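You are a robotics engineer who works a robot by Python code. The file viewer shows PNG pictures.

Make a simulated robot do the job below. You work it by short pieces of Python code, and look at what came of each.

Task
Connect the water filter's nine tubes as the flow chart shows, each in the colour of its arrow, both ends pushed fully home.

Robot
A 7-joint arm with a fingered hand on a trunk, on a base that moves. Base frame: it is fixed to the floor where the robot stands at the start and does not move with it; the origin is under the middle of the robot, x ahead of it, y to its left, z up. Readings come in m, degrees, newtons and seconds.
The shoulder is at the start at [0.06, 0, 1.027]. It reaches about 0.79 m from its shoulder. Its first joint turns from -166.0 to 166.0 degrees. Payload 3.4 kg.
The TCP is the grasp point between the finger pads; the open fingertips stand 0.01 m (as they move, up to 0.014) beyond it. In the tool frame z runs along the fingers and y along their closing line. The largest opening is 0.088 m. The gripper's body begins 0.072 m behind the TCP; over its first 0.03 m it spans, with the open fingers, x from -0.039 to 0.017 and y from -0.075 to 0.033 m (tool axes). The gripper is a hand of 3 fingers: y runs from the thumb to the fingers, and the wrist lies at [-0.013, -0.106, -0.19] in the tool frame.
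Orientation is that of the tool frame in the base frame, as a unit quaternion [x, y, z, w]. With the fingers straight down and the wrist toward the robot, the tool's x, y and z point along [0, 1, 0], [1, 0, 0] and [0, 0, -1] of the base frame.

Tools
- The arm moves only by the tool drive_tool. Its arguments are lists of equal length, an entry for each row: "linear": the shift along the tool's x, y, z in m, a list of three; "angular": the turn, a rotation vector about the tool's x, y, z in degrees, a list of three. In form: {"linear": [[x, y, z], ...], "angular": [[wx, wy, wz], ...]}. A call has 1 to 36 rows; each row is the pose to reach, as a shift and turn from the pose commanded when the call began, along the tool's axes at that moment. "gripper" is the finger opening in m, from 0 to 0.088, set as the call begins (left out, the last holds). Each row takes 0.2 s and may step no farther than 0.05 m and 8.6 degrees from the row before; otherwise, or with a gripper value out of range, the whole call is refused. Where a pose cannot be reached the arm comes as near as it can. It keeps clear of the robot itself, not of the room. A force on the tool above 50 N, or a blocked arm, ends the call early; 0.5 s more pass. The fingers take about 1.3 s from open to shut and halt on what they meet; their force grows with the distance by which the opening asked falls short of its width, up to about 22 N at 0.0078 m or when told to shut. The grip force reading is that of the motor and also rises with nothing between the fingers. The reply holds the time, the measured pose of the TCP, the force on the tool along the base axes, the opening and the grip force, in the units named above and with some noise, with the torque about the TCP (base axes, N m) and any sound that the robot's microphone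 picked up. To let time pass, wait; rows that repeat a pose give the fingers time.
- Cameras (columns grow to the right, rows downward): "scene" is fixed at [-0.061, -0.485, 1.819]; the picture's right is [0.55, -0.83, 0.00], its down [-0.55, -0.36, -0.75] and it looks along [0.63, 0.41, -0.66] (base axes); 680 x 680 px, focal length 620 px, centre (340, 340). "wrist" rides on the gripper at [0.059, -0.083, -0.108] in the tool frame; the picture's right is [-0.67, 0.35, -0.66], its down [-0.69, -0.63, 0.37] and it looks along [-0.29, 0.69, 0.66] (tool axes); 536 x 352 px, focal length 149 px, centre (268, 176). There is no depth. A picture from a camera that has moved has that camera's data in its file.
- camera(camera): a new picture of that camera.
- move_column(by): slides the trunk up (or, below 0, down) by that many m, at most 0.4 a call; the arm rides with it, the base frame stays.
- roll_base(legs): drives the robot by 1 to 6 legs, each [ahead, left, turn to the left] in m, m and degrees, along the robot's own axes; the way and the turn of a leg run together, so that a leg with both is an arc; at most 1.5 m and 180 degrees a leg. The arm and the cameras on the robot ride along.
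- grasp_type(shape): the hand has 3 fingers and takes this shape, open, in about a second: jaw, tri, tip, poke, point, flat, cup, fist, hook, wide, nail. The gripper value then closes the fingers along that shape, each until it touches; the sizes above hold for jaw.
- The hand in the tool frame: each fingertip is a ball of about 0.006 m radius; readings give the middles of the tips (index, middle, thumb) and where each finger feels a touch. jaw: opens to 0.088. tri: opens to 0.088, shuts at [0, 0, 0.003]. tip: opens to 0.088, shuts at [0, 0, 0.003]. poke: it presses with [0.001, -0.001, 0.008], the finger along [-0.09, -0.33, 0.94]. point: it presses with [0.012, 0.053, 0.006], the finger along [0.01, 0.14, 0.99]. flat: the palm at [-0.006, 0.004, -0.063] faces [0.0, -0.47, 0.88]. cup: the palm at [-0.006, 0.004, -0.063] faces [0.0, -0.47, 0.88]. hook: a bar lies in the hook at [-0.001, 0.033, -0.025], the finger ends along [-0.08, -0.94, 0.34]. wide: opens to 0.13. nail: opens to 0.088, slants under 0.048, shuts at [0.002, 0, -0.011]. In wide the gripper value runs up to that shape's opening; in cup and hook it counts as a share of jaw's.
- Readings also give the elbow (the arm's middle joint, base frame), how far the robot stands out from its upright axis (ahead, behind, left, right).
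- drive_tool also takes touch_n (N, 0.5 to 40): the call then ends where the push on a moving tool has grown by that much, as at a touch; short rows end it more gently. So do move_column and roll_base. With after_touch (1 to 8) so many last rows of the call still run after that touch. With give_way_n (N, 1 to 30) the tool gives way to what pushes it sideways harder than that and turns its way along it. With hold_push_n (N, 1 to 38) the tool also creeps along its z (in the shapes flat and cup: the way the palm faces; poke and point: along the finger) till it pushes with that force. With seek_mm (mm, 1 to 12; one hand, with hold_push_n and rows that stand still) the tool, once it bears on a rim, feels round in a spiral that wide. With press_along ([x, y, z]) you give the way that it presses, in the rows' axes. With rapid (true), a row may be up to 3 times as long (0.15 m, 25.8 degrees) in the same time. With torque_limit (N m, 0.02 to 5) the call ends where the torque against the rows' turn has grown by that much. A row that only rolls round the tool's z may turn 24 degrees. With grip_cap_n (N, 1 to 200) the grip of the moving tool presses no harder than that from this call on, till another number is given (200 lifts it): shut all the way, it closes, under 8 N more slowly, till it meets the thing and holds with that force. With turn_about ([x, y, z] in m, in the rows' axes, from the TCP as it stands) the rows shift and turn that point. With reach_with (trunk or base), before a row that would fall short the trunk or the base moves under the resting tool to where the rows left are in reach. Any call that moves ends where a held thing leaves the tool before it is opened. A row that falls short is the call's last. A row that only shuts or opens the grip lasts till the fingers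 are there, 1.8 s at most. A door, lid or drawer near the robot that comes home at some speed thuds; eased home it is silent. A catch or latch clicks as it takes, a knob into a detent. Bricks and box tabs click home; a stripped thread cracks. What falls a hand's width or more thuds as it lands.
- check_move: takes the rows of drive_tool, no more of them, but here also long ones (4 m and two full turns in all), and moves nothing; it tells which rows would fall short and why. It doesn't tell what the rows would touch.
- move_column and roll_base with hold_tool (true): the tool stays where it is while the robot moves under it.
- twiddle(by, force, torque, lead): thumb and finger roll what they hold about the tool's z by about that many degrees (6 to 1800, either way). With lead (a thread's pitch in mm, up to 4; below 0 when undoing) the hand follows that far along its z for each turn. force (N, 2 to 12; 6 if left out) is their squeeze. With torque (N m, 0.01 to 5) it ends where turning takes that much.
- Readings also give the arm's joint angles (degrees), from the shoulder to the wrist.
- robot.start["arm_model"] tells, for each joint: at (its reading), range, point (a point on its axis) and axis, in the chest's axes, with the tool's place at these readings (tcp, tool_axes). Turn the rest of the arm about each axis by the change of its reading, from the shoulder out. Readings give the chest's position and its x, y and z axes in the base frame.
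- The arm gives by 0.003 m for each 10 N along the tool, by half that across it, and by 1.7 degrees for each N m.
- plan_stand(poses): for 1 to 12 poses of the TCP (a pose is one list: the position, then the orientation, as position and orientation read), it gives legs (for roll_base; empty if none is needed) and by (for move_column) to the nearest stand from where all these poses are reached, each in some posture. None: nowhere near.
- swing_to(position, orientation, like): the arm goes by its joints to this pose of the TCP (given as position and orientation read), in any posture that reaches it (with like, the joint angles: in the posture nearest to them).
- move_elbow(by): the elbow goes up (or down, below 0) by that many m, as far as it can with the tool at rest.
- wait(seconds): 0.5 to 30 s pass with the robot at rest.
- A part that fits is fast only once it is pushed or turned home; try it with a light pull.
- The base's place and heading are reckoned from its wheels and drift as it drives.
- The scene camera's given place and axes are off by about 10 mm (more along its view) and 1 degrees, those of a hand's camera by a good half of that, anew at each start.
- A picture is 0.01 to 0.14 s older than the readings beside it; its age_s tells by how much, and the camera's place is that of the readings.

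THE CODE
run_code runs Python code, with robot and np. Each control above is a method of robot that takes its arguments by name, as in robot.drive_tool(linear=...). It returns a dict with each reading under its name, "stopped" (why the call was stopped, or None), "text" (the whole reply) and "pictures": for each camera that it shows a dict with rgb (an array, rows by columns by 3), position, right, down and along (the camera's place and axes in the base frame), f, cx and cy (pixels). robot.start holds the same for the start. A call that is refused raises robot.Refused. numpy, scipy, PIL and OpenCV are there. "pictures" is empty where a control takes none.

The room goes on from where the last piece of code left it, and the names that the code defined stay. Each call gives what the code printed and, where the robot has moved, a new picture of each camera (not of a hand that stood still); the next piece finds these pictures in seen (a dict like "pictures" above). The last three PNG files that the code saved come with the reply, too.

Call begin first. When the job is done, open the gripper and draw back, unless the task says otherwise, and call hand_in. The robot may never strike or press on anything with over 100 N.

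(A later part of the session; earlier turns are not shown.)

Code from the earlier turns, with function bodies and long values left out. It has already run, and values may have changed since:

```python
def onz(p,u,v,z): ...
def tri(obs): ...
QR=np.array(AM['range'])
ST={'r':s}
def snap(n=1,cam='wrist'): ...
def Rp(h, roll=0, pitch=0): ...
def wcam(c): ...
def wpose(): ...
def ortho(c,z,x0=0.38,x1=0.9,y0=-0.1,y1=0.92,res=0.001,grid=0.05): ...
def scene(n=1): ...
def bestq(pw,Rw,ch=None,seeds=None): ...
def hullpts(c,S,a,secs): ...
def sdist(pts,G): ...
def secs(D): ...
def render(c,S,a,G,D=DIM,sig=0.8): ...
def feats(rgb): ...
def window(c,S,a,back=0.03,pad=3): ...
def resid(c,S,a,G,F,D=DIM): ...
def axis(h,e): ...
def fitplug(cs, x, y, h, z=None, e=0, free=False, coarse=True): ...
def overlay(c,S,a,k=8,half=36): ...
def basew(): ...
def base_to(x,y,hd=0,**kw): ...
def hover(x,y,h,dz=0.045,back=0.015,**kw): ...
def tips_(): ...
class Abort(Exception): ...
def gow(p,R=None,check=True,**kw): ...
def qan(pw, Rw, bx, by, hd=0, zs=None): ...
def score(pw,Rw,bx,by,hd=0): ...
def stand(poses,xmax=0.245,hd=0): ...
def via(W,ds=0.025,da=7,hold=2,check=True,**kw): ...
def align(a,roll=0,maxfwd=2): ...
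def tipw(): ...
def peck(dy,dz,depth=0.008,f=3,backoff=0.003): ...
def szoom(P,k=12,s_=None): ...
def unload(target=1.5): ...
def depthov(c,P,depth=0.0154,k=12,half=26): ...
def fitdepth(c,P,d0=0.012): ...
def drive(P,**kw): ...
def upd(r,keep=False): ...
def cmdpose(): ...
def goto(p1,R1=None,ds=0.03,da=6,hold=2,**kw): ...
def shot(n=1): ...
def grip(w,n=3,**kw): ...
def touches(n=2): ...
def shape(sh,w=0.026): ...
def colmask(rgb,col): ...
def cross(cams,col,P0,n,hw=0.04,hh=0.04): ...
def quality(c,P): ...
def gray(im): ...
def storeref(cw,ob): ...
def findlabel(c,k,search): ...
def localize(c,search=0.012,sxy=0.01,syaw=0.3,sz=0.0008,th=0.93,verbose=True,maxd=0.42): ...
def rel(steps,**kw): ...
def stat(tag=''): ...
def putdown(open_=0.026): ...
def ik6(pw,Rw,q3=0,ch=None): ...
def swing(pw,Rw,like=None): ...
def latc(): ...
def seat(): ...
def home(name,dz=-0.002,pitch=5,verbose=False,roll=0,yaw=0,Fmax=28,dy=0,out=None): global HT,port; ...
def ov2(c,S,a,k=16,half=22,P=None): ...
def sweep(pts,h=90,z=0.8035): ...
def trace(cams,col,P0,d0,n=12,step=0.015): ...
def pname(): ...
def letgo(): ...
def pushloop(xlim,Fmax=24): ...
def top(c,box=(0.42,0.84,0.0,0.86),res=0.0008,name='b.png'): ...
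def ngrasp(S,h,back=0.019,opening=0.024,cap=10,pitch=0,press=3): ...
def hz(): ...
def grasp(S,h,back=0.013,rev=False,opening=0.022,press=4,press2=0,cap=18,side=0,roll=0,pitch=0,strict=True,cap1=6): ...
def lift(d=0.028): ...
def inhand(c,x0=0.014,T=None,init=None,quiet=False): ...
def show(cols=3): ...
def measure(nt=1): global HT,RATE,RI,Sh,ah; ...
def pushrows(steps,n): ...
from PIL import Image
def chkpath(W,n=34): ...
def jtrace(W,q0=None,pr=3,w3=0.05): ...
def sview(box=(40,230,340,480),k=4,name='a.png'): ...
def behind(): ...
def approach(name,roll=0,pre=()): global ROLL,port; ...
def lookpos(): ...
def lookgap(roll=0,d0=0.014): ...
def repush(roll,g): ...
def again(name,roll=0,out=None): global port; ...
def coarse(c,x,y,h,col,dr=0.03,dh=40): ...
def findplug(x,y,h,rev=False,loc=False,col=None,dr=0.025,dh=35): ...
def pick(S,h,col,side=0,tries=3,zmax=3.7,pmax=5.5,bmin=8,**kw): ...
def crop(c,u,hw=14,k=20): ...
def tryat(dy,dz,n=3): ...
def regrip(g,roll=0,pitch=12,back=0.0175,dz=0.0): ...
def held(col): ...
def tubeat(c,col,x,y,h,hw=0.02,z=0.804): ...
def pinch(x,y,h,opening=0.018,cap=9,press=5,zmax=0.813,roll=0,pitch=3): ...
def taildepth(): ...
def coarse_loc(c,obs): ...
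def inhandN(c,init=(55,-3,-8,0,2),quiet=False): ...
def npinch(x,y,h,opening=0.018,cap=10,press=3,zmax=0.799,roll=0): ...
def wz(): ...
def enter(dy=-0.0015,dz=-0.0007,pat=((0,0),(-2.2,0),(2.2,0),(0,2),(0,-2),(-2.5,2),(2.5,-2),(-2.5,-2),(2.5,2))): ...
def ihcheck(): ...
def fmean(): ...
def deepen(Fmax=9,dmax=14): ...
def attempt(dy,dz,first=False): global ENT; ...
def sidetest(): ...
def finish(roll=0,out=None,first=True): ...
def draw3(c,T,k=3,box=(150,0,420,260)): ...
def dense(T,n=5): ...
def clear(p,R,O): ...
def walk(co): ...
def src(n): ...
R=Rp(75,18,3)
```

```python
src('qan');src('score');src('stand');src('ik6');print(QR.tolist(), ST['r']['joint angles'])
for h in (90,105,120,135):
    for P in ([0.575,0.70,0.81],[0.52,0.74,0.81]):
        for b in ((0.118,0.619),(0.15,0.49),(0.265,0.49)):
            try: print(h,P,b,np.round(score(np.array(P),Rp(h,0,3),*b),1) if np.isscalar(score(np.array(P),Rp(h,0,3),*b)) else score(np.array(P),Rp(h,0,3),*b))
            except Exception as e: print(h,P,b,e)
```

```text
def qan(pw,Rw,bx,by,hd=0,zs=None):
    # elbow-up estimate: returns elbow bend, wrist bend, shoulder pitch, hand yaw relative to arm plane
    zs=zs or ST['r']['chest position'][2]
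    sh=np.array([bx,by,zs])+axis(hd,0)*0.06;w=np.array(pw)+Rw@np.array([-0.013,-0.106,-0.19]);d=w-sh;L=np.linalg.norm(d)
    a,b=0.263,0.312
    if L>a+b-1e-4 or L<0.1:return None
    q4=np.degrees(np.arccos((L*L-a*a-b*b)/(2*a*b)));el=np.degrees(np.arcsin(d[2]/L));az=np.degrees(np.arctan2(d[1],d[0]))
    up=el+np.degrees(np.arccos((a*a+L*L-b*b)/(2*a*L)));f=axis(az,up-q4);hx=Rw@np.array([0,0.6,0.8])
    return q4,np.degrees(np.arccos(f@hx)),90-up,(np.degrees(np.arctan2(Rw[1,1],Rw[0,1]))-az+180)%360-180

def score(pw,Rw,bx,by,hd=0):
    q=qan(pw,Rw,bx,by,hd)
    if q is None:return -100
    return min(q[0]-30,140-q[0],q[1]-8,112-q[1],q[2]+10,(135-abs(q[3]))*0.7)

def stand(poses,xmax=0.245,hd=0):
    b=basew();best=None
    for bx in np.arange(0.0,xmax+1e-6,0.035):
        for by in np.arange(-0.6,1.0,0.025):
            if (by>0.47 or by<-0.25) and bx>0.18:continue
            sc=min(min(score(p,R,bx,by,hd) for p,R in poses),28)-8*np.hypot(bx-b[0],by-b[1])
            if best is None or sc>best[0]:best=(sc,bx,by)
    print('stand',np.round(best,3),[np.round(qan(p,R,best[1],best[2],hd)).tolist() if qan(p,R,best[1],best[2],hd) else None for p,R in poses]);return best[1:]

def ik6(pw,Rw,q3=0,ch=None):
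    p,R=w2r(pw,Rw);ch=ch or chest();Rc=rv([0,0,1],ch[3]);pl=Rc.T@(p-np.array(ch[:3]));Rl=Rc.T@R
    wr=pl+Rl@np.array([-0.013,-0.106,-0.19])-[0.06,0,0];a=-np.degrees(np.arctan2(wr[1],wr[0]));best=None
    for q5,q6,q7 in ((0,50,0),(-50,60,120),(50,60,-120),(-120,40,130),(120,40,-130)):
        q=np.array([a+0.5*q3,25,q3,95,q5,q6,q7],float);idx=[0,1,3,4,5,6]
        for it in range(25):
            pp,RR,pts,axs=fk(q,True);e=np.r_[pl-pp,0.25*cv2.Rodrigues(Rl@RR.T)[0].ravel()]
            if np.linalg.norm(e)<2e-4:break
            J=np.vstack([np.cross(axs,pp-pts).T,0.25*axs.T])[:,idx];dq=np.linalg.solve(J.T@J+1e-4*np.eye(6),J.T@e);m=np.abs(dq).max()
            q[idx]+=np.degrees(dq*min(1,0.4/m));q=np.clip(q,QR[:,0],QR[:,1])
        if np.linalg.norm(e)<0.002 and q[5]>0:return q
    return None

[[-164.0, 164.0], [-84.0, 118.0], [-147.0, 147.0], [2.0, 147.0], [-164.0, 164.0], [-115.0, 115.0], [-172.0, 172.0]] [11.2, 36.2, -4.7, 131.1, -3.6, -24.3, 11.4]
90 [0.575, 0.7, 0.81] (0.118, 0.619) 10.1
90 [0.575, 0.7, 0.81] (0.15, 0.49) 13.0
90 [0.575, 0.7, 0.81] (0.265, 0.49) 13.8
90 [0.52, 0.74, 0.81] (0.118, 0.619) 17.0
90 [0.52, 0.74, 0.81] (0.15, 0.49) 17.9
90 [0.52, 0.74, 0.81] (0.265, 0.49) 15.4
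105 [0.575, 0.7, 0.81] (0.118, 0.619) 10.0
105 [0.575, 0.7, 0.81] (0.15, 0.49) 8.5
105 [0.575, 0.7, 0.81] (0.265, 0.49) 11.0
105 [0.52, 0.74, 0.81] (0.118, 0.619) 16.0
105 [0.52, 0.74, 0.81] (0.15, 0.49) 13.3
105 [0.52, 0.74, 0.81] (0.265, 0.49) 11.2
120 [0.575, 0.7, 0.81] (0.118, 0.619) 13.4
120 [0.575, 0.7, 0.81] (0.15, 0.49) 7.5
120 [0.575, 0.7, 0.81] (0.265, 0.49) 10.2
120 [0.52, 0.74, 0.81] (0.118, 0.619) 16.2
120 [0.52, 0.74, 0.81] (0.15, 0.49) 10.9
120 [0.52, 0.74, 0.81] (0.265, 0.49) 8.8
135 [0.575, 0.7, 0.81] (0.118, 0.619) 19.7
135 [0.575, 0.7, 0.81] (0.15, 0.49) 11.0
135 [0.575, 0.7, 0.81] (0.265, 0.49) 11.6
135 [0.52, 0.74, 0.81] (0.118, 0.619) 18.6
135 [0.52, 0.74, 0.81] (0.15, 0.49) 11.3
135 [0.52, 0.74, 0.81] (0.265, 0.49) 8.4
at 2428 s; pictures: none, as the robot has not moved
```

```python
gow([0.558,0.525,0.813],Rp(70,0,3),ds=0.005)
grip(0.05,4)
gow([0.558,0.525,0.90],Rp(70,0,3),ds=0.015)
W=[([0.58,0.50,1.03],Rp(30,12,10))]
print(chkpath(W));jtrace(W,ST['r']['joint angles'],4)
via(W)
c=shot(2);localize(c,search=0.018,sxy=0.02,syaw=0.6)
top(wcam(c),(0.42,0.84,0.0,0.86),0.0008);print(ST['r']['joint angles'],basew())
```

```text
every row is in reach
fingertips at the last pose, as now bent (base frame): [[0.562, 0.508, 1.023], [0.55, 0.5, 1.021], [0.52, 0.554, 1.036]]
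0 [0.56  0.523 0.914] 66 [  9.  17.  -8. 134.  -1.  -6.  12.] 0.0001
4 [0.57  0.511 0.972] 48 [-27.  12. -45. 127.   4.  13.  26.] 0.0
8 [0.58 0.5  1.03] 30 [-39.  11. -58. 117.  -2.  33.  47.] 0.0
loc ports [5, 6, 7] labels [8, 9] d [-0.5 -3.1 -0.8  0.2] rms 0.19 yaw 5.3
[-40.0, 10.9, -59.2, 116.8, -2.0, 32.8, 47.5] (np.float64(0.11908151343706715), np.float64(0.6248869464070588), np.float64(0.09933913755553103))
at 2435 s; pictures: scene, wrist, b.png
```

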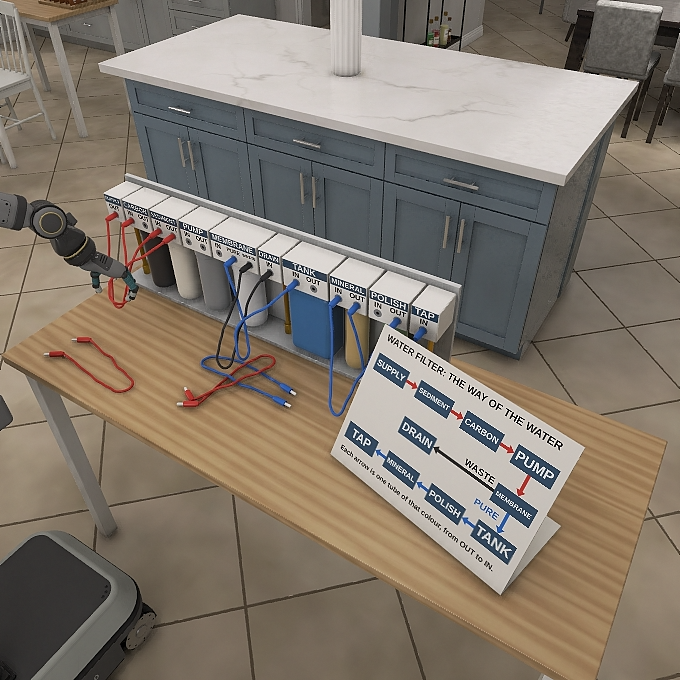

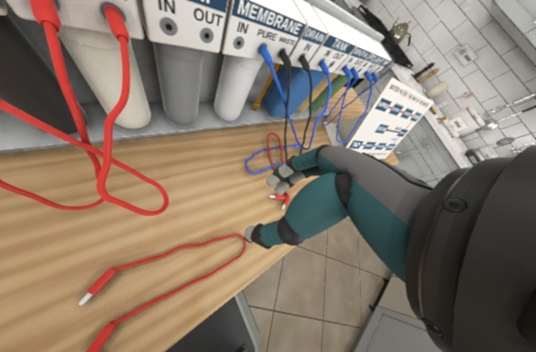

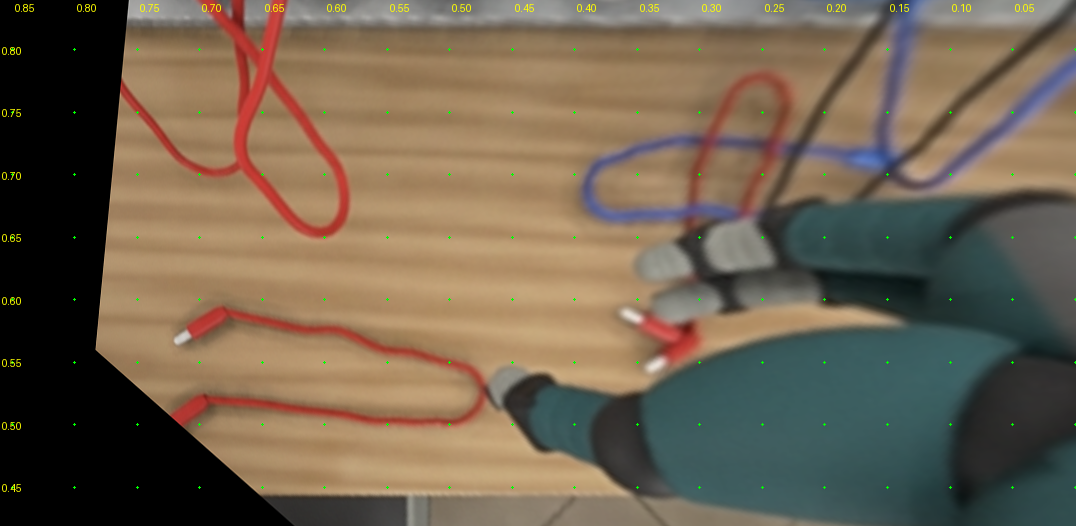

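```python
gow([0.56,0.56,1.05],Rp(30,12,10))
base_to(0.185,0.47)
print(wpose()[0])
W=[([0.62,0.43,1.03],Rp(25,12,10))]
via(W);c=shot(2);localize(c,search=0.018,sxy=0.02,syaw=0.6);c1=wcam(c)
via([([0.63,0.44,0.90],Rp(20,0,3))]);c2=wcam(shot(2))
top(c2,(0.5,0.84,0.05,0.55),0.0005);print(ST['r']['joint angles'],basew())
sview((150,240,340,440),5,'a.png')
```

```text
base [0.187 0.472 0.399] None
[0.6271 0.4085 1.0502]
loc ports [5, 6, 7] labels [8, 9, 10, 11] d [0.7 1.5 0.8 0.2] rms 0.27 yaw 5.47
[-54.1, 36.4, -48.3, 123.0, -23.5, 25.6, 105.6] (np.float64(0.1863552130420377), np.float64(0.47233852539410526), np.float64(0.12577789435215436))
at 2441 s; pictures: scene, wrist, b.png, a.png
```

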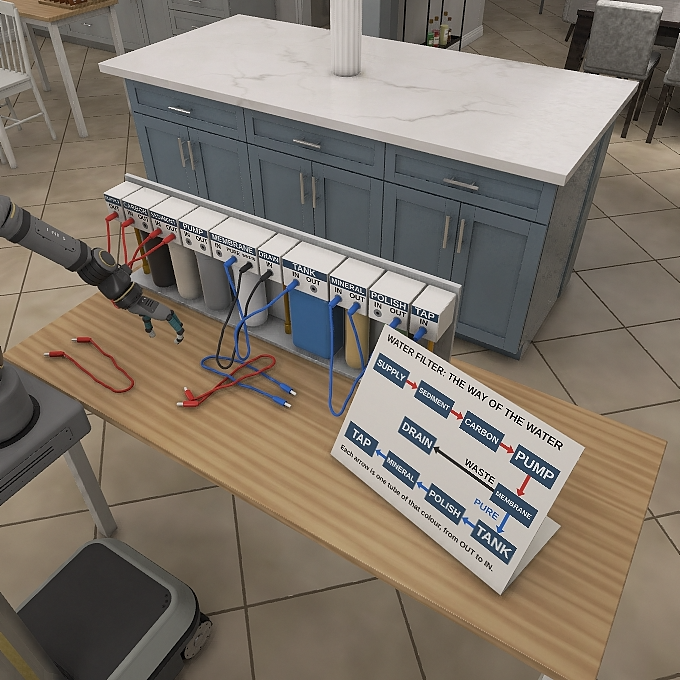

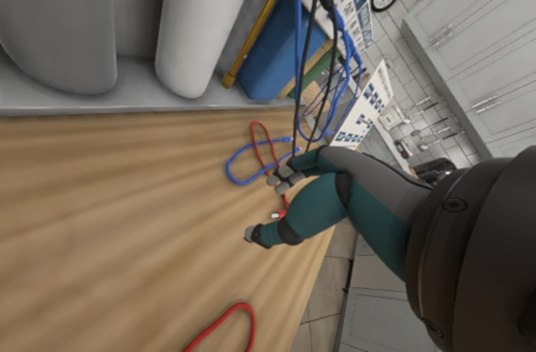

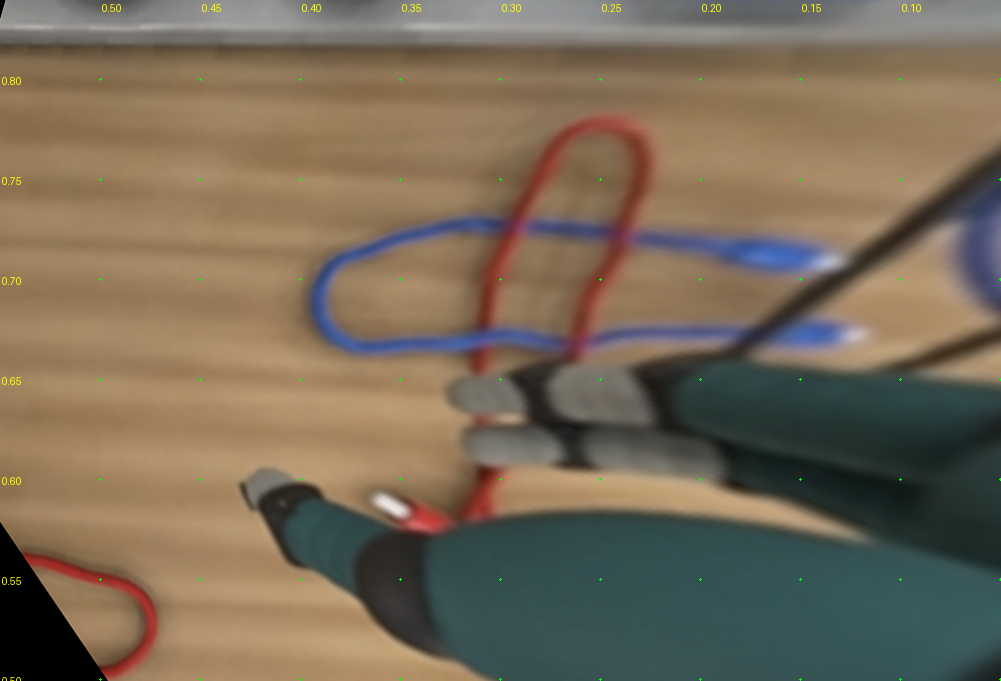

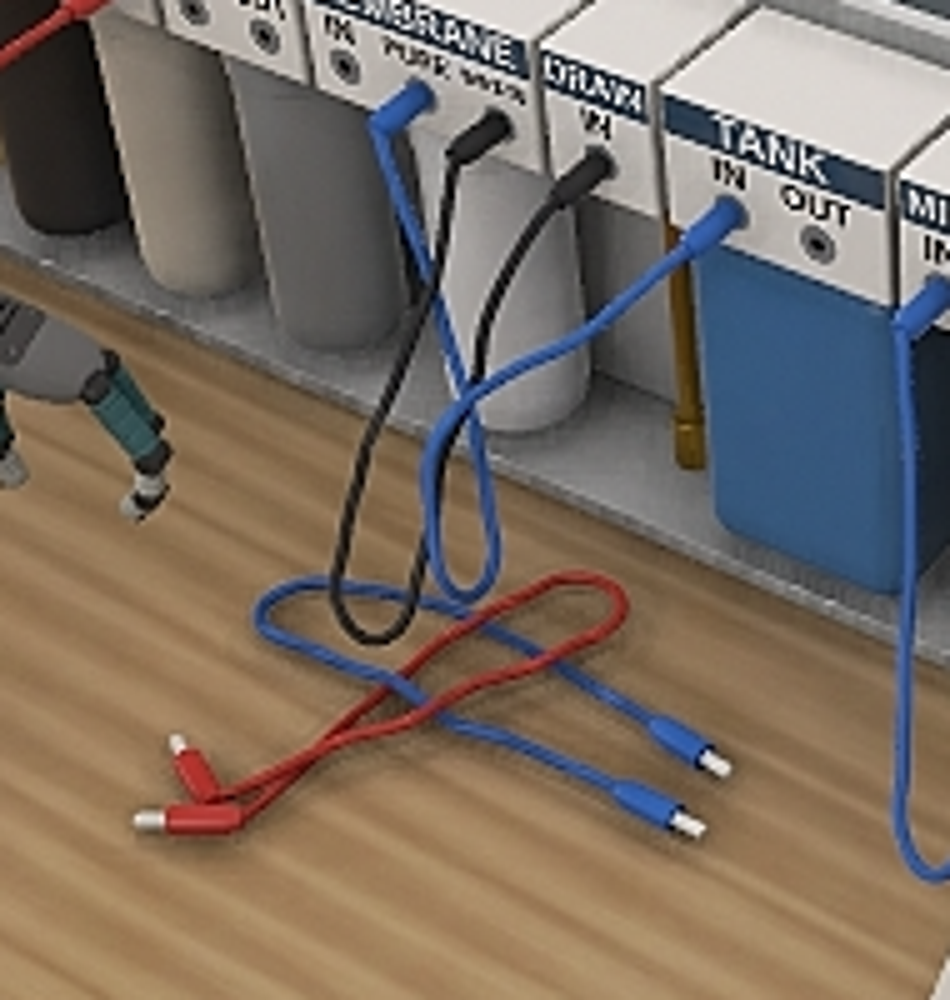

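```python
shape('nail',0.018)
W=[([0.68,0.41,0.86],Rp(15,0,0))]
print(chkpath(W));jtrace(W,ST['r']['joint angles'],3)
via(W);c=wcam(shot(2))
for x,y,h in ((0.69,0.39,0),(0.68,0.388,15),(0.675,0.385,40)):print(tubeat(c,'b',x,y,h))
Image.fromarray(ortho(c,0.804,0.62,0.76,0.28,0.46,0.0002,0.01)).save('b.png');print(ST['r']['joint angles'])
```

```text
every row is in reach
fingertips at the last pose, as now bent (base frame): [[0.652, 0.432, 0.871], [0.637, 0.446, 0.9], [0.642, 0.46, 0.873]]
0 [0.644 0.432 0.89 ] 19 [-50.  39. -46. 119. -22.  26. 104.] 0.0
3 [0.68 0.41 0.86] 15 [-38.  49. -39. 106. -17.  30. 101.] 0.0
(array([0.69  , 0.3884]), np.float32(0.6315187))
(array([0.6804, 0.3865]), np.float32(0.57263356))
(array([0.6758, 0.3841]), np.float32(0.6212163))
[-37.6, 49.5, -38.6, 105.4, -16.7, 30.4, 100.5]
at 2446 s; pictures: scene, wrist, b.png
```

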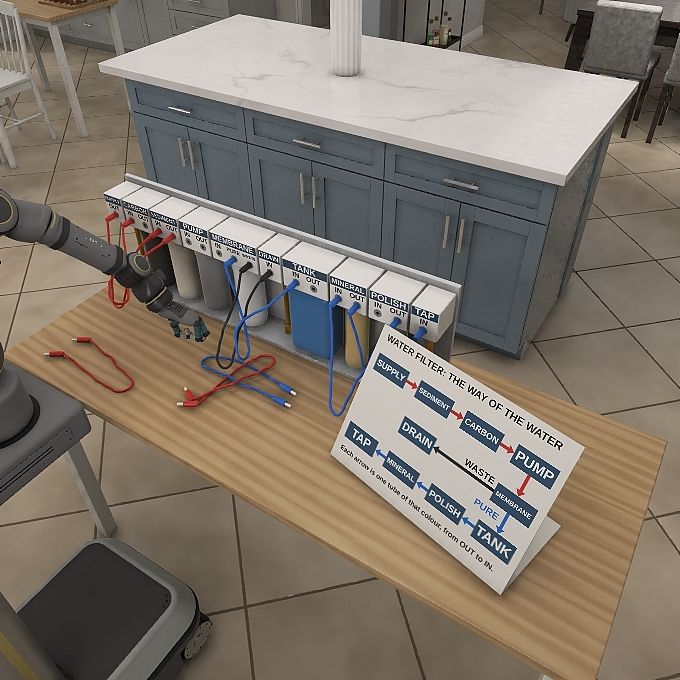

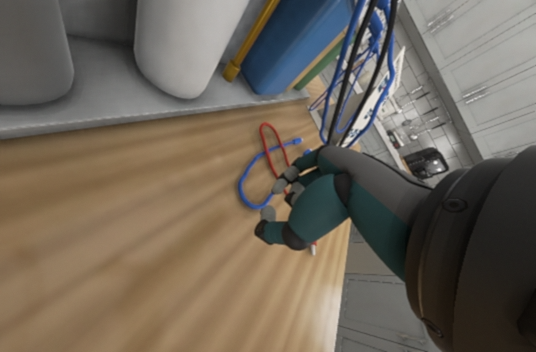

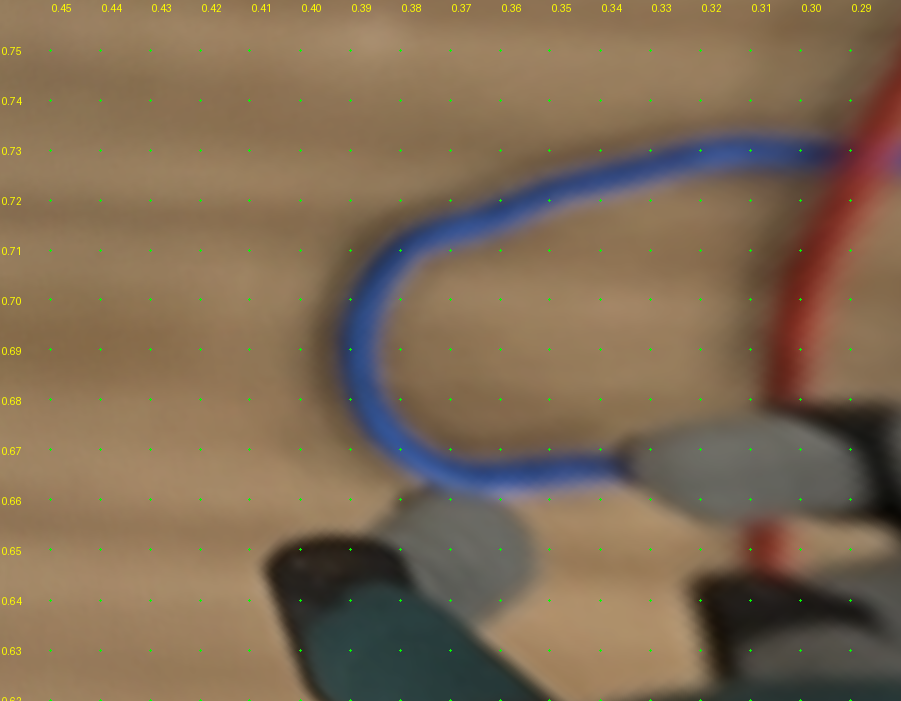

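```python
npinch(0.684,0.3877,13)
lift(0.03);wz()
via([([0.665,0.42,0.85],Rp(25,0,0),0.008)]);wz()
show();sview((100,240,340,440),4,'b.png')
```

```text
z 0.7958
shut 0.0018 9.6 tip gap 15.3
at 2457 s; pictures: scene, wrist, a.png, b.png
```

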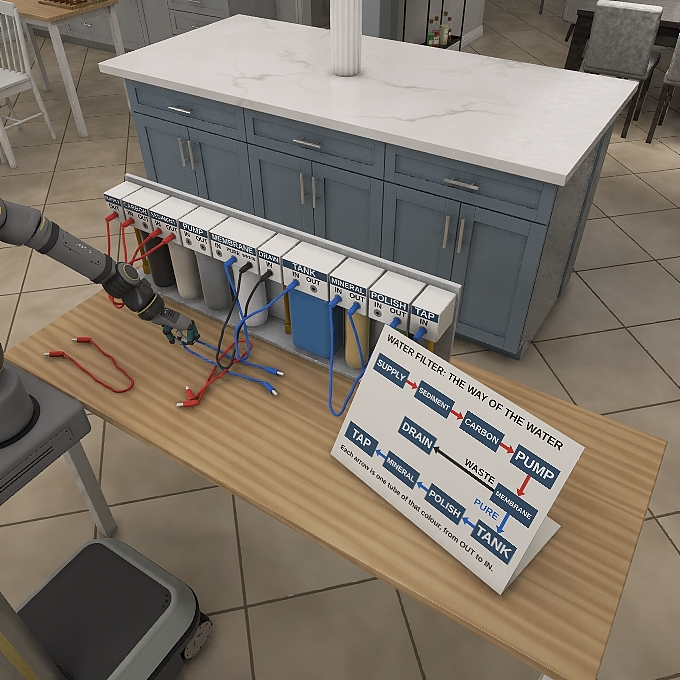

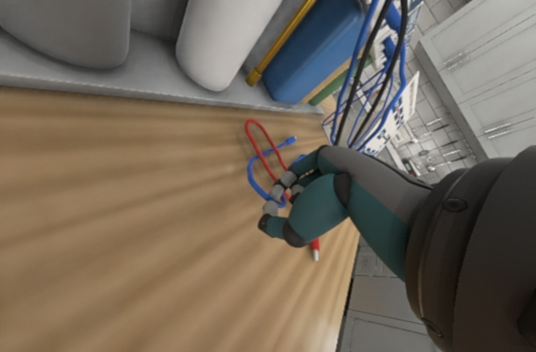

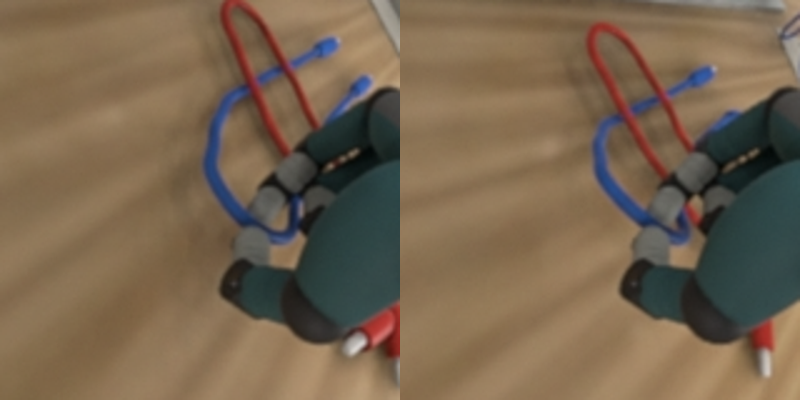

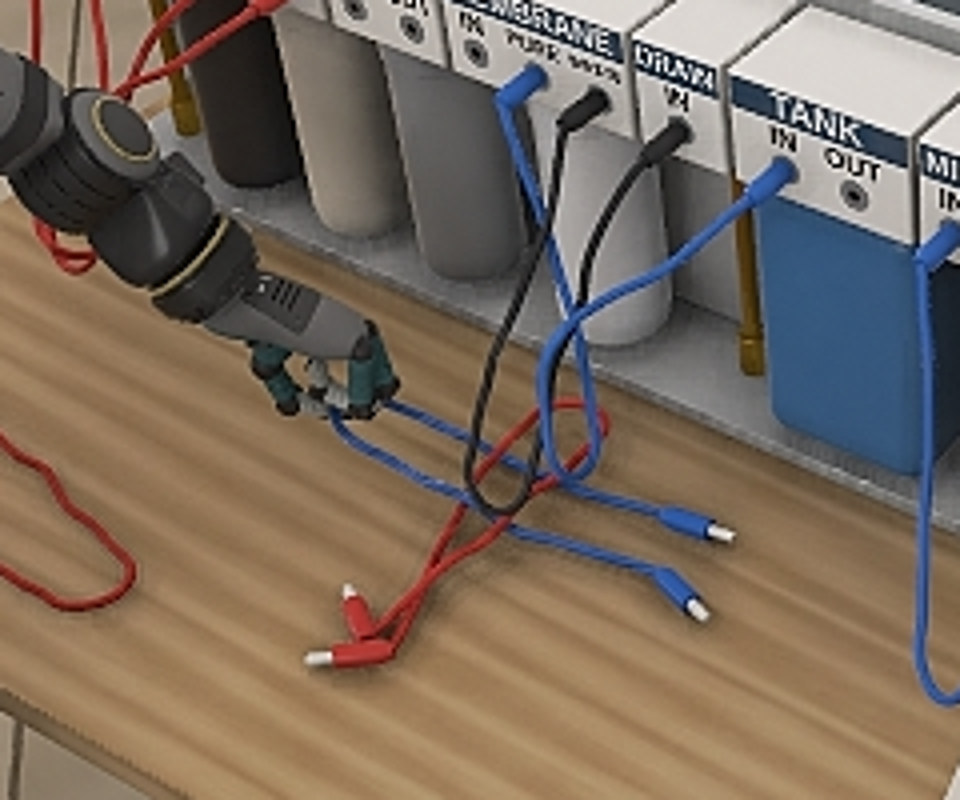

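```python
via([([0.64,0.47,0.86],Rp(40,0,0),0.008),([0.62,0.50,0.90],Rp(45,0,0),0.008)]);wz()
sview((100,240,340,440),4,'b.png');show()
```

```text
at 2461 s; pictures: scene, wrist, b.png, a.png
```

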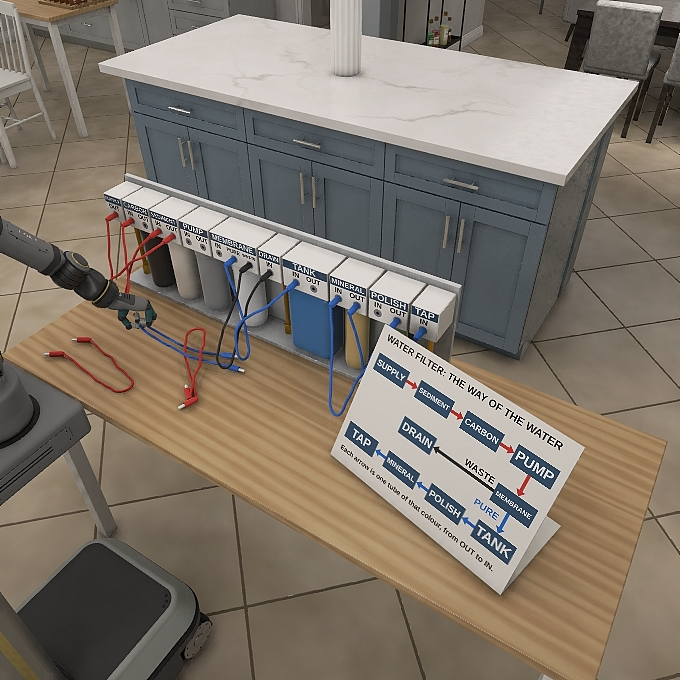

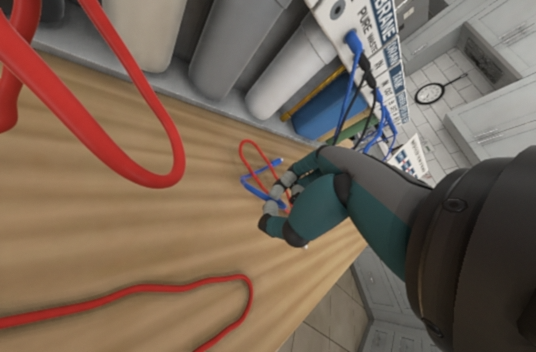

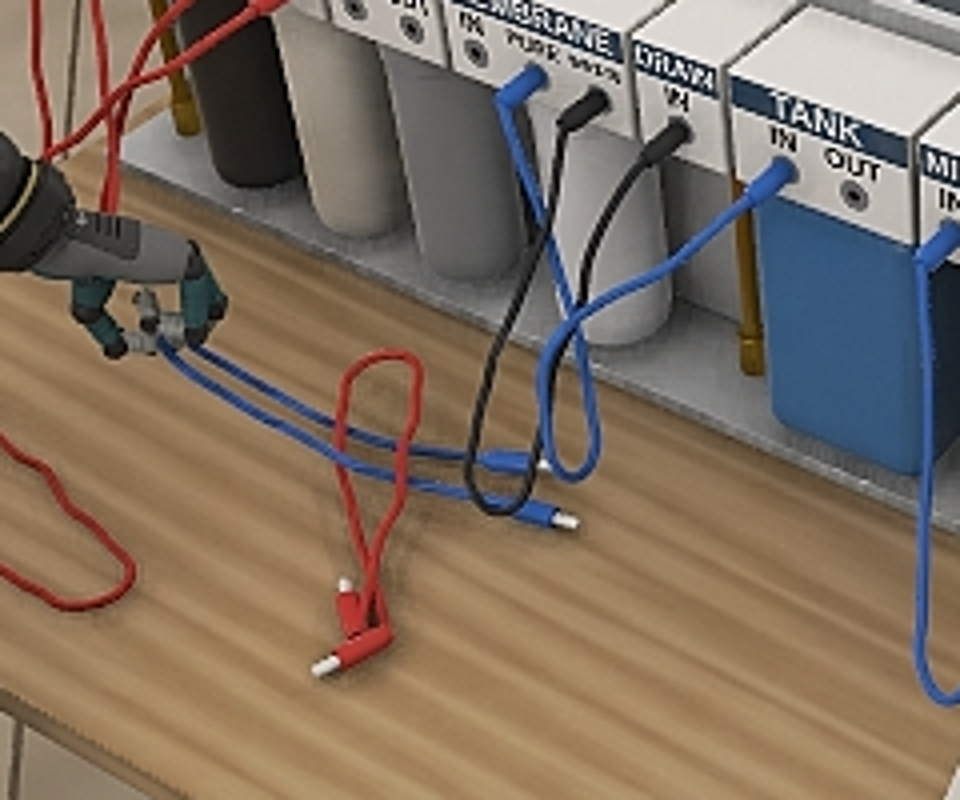

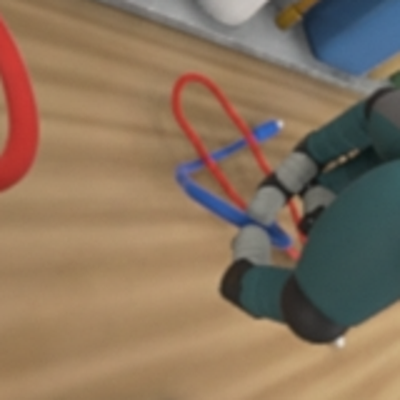

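```python
W=[([0.605,0.49,0.95],Rp(50,0,0),0.008),([0.60,0.475,1.00],Rp(50,0,0),0.008)]
jtrace(W,ST['r']['joint angles'],4)
via(W);wz()
sview((80,220,320,420),4,'b.png');show()
```

```text
0 [0.615 0.497 0.916] 47 [-73.  30. -58. 133. -31.  16.  95.] 0.0
4 [0.602 0.48  0.983] 50 [-100.   10.  -89.  137.  -46.   28.   92.] 0.0001
5 [0.6   0.475 1.   ] 50 [-119.    9. -109.  136.  -43.   30.   87.] 0.0
at 2465 s; pictures: scene, wrist, b.png, a.png
```

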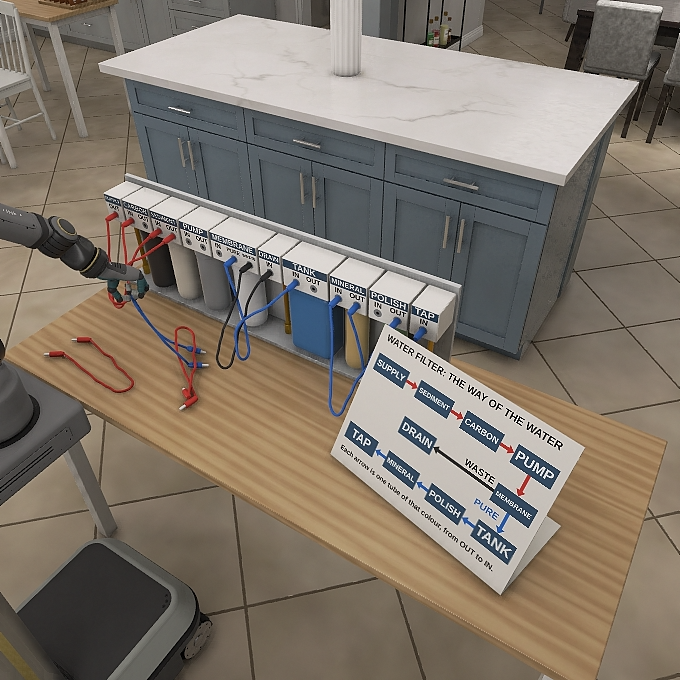

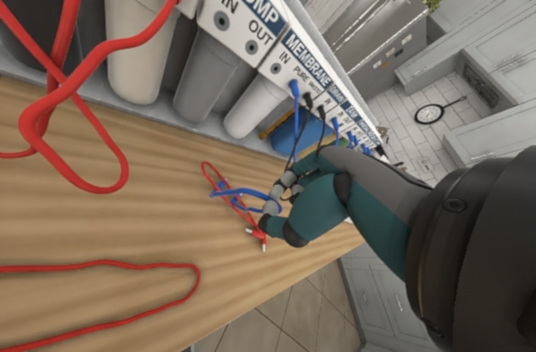

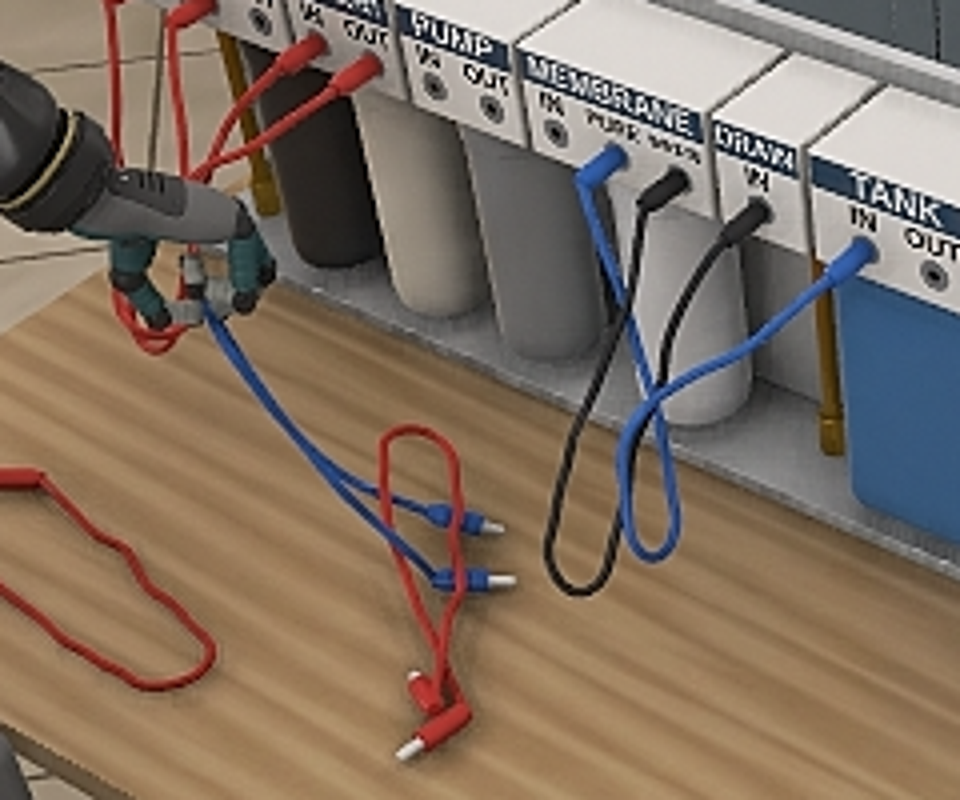

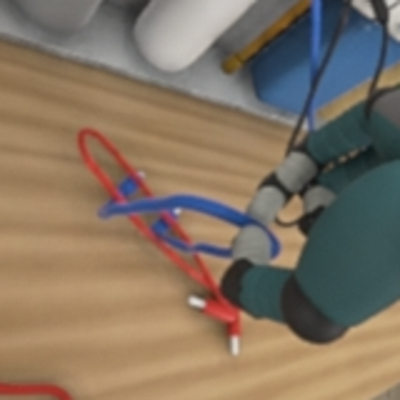

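```python
print(ST['r']['joint angles'],ST['r']['chest position'])
W=[([0.615,0.465,1.04],Rp(50,10,0),0.006),([0.625,0.46,1.08],Rp(50,15,0),0.006)]
jtrace(W,ST['r']['joint angles'],4)
via(W);wz();print(ST['r']['joint angles'])
sview((80,200,320,420),4,'b.png');show()
```

```text
[-116.5, 9.3, -106.0, 135.3, -41.6, 30.3, 85.7] [0.1477, 0.4621, 1.1173]
0 [0.606 0.472 1.014] 50 [-123.    8. -115.  132.  -34.   33.   75.] 0.0
4 [0.622 0.462 1.067] 50 [-126.    3. -124.  117.  -18.   48.   52.] 0.0
5 [0.625 0.46  1.08 ] 50 [-125.    2. -124.  114.  -16.   52.   50.] 0.0
[-120.3, 1.7, -119.0, 113.1, -16.7, 52.3, 50.1]
at 2469 s; pictures: scene, wrist, b.png, a.png
```

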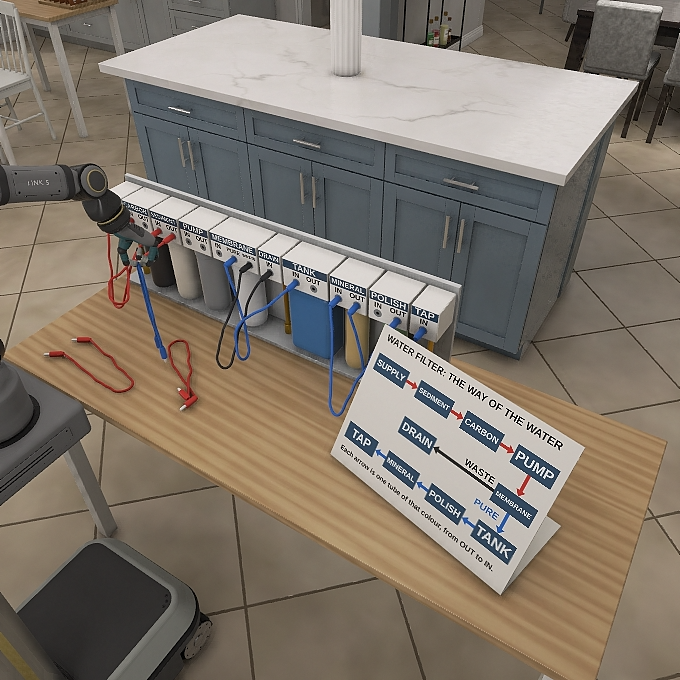

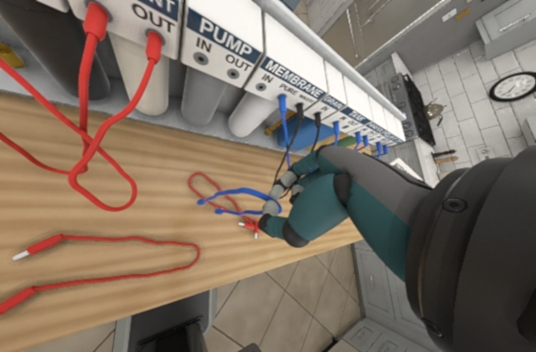

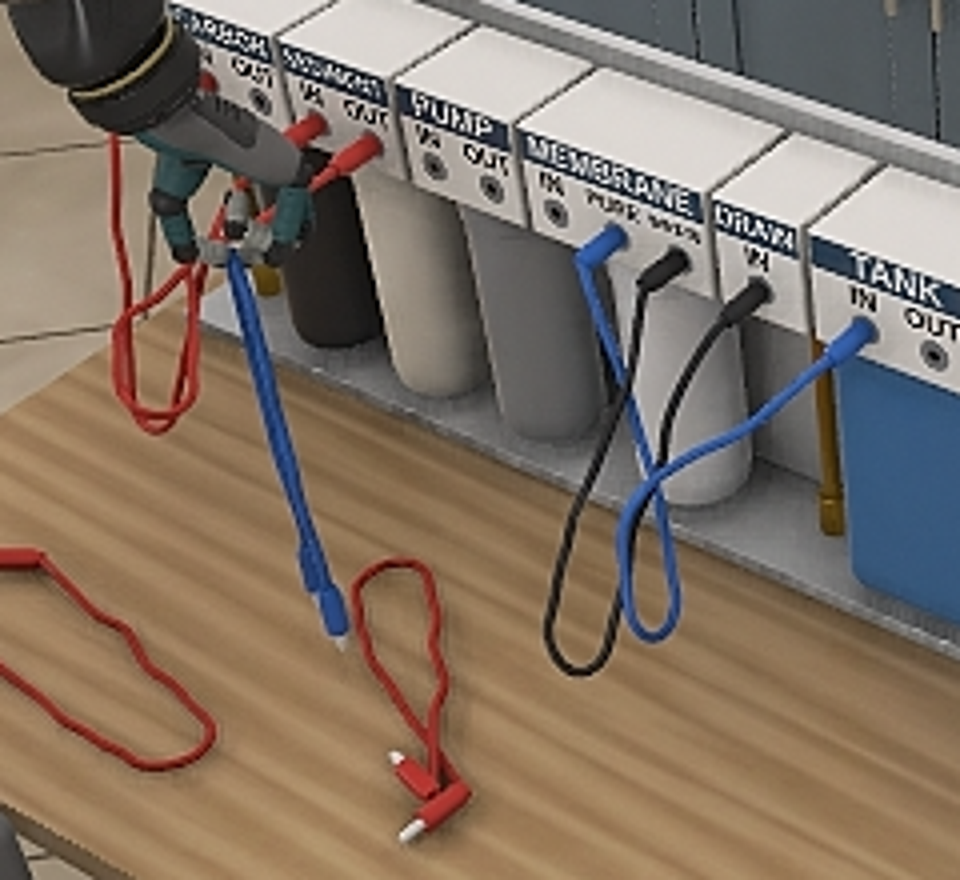

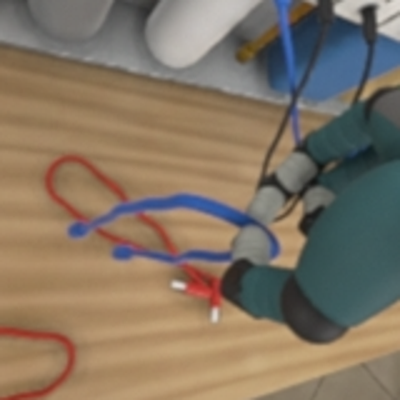

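```python
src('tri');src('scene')
c=wcam(snap());s=scene();p=wpose()[0]
print('near',tri([(c,219.5,211.5),(s,164,357)]) if True else None,p)
print('far',tri([(c,201,202),(s,158.5,344)]))
print('chart BR',onz(s,500,595,0.801),'BL',onz(s,331,454,0.801))
```

```text
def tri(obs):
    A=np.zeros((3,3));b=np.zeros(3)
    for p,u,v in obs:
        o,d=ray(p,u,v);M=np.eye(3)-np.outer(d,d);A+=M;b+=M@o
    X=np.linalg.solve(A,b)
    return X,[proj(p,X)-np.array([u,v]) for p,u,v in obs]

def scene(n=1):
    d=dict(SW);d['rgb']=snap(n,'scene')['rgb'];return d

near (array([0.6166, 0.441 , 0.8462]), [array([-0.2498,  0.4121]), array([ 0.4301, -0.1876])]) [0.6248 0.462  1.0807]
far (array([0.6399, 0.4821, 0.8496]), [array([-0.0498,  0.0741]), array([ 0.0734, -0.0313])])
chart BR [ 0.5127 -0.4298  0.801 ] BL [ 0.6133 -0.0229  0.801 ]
at 2470 s; pictures: none, as the robot has not moved
```

```python
via([([0.625,0.46,1.12],Rp(45,15,0),0.01)])
print(ST['r']['joint angles'])
for q3 in (0,-25,-45):
    print(ik6(np.array([0.59,0.44,1.12]),Rp(25,15,0),q3))
```

```text
[-118.5, 5.5, -118.7, 107.4, -12.7, 60.1, 50.4]
[ -1.7291  -7.4095   0.     112.6325 -21.9763  67.2867  74.0904]
[-28.9153  -8.2553 -25.     112.6397 -25.9011  68.6012  77.2848]
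[-51.586  -10.9448 -45.     112.6439 -30.5255  70.471   80.9986]
at 2472 s; pictures: scene, wrist
```

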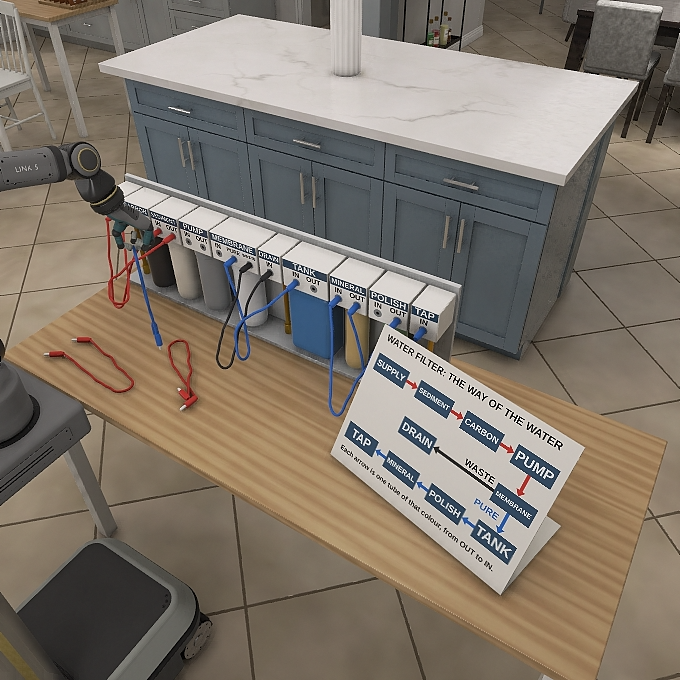

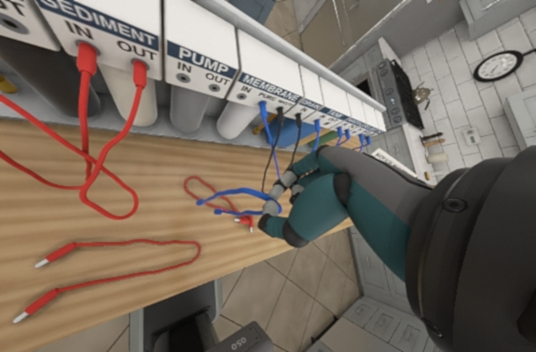

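```python
P=np.array([0.60,0.45,1.12]);R=Rp(35,15,0)
q=ik6(P,R,0);print(q)
swing(P,R,q);print(ST['r']['joint angles']);wz()
via([([0.58,0.45,1.12],Rp(20,15,0),0.01)])
base_to(0.16,0.19);wz();print(wpose()[0],ST['r']['joint angles'])
show()
```

```text
[ -2.3451  -6.7301   0.     111.9514 -20.607   63.9806  64.809 ]
Traceback (most recent call last):
  File "code229", line 3, in <module>
    swing(P,R,q);print(ST['r']['joint angles']);wz()
    ~~~~~^^^^^^^
  File "code60", line 20, in swing
    r=upd(robot.swing_to(position=list(map(float,p)),orientation=list(map(float,Rot.from_matrix(R).as_quat())),like=list(map(float,like))))
          ~~~~~~~~~~~~~~^^^^^^^^^^^^^^^^^^^^^^^^^^^^^^^^^^^^^^^^^^^^^^^^^^^^^^^^^^^^^^^^^^^^^^^^^^^^^^^^^^^^^^^^^^^^^^^^^^^^^^^^^^^^^^^^^^
Refused: it found no way there; nothing moved
at 2472 s; pictures: scene, wrist
```

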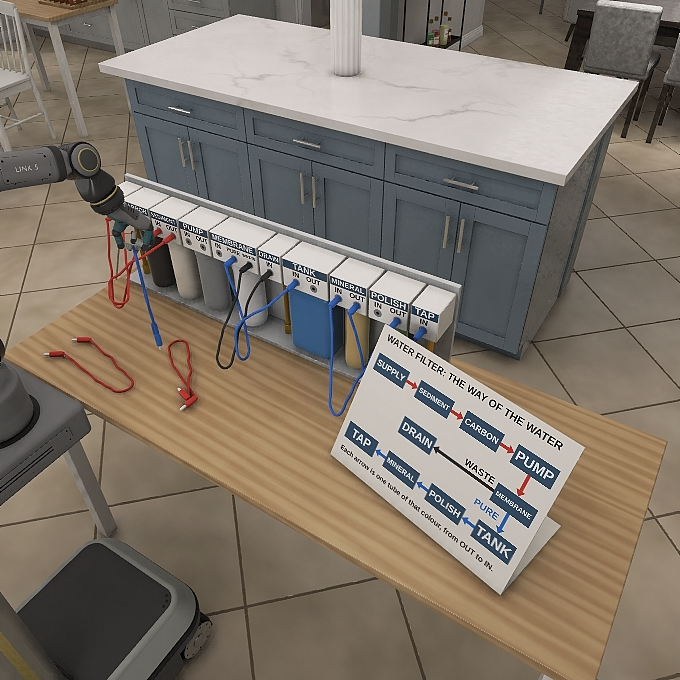

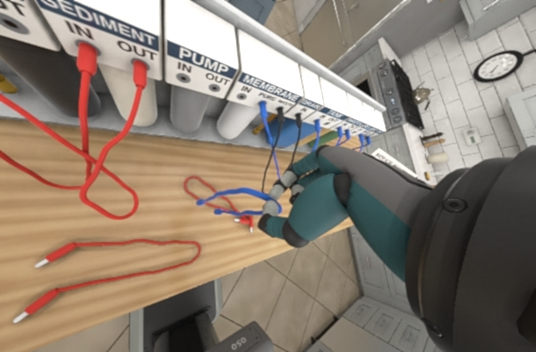

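```python
base_to(0.14,0.47,hold_tool=True);print(ST['r']['joint angles'],wpose()[0])
P=np.array([0.615,0.45,1.12]);R=Rp(40,15,0)
for q3 in (0,-25,-45,-70):
    q=ik6(P,R,q3);print(q)
    if ST['r']['joint angles'][2]>-75:break
    try:
        swing(P,R,q);break
    except robot.Refused as e:print(e)
print(ST['r']['joint angles']);wz();show()
```

```text
base [0.139 0.47  0.226] None
[-130.8, -13.7, -120.5, 95.5, -32.4, 66.8, 63.6] [0.6245 0.4611 1.1208]
[ -1.8165   6.1036   0.      97.5825 -19.2917  63.6447  58.7342]
it found no way there; nothing moved
[-25.0344   6.6819 -25.      97.5833 -15.8611  62.9699  56.3331]
it found no way there; nothing moved
[-43.0867   8.3441 -45.      97.586  -12.0616  62.3784  53.6478]
it found no way there; nothing moved
[-63.056   14.6473 -70.      97.5926  -2.1277  61.597   46.555 ]
it found no way there; nothing moved
[-130.8, -13.7, -120.5, 95.5, -32.4, 66.8, 63.6]
at 2474 s; pictures: scene, wrist, a.png
```

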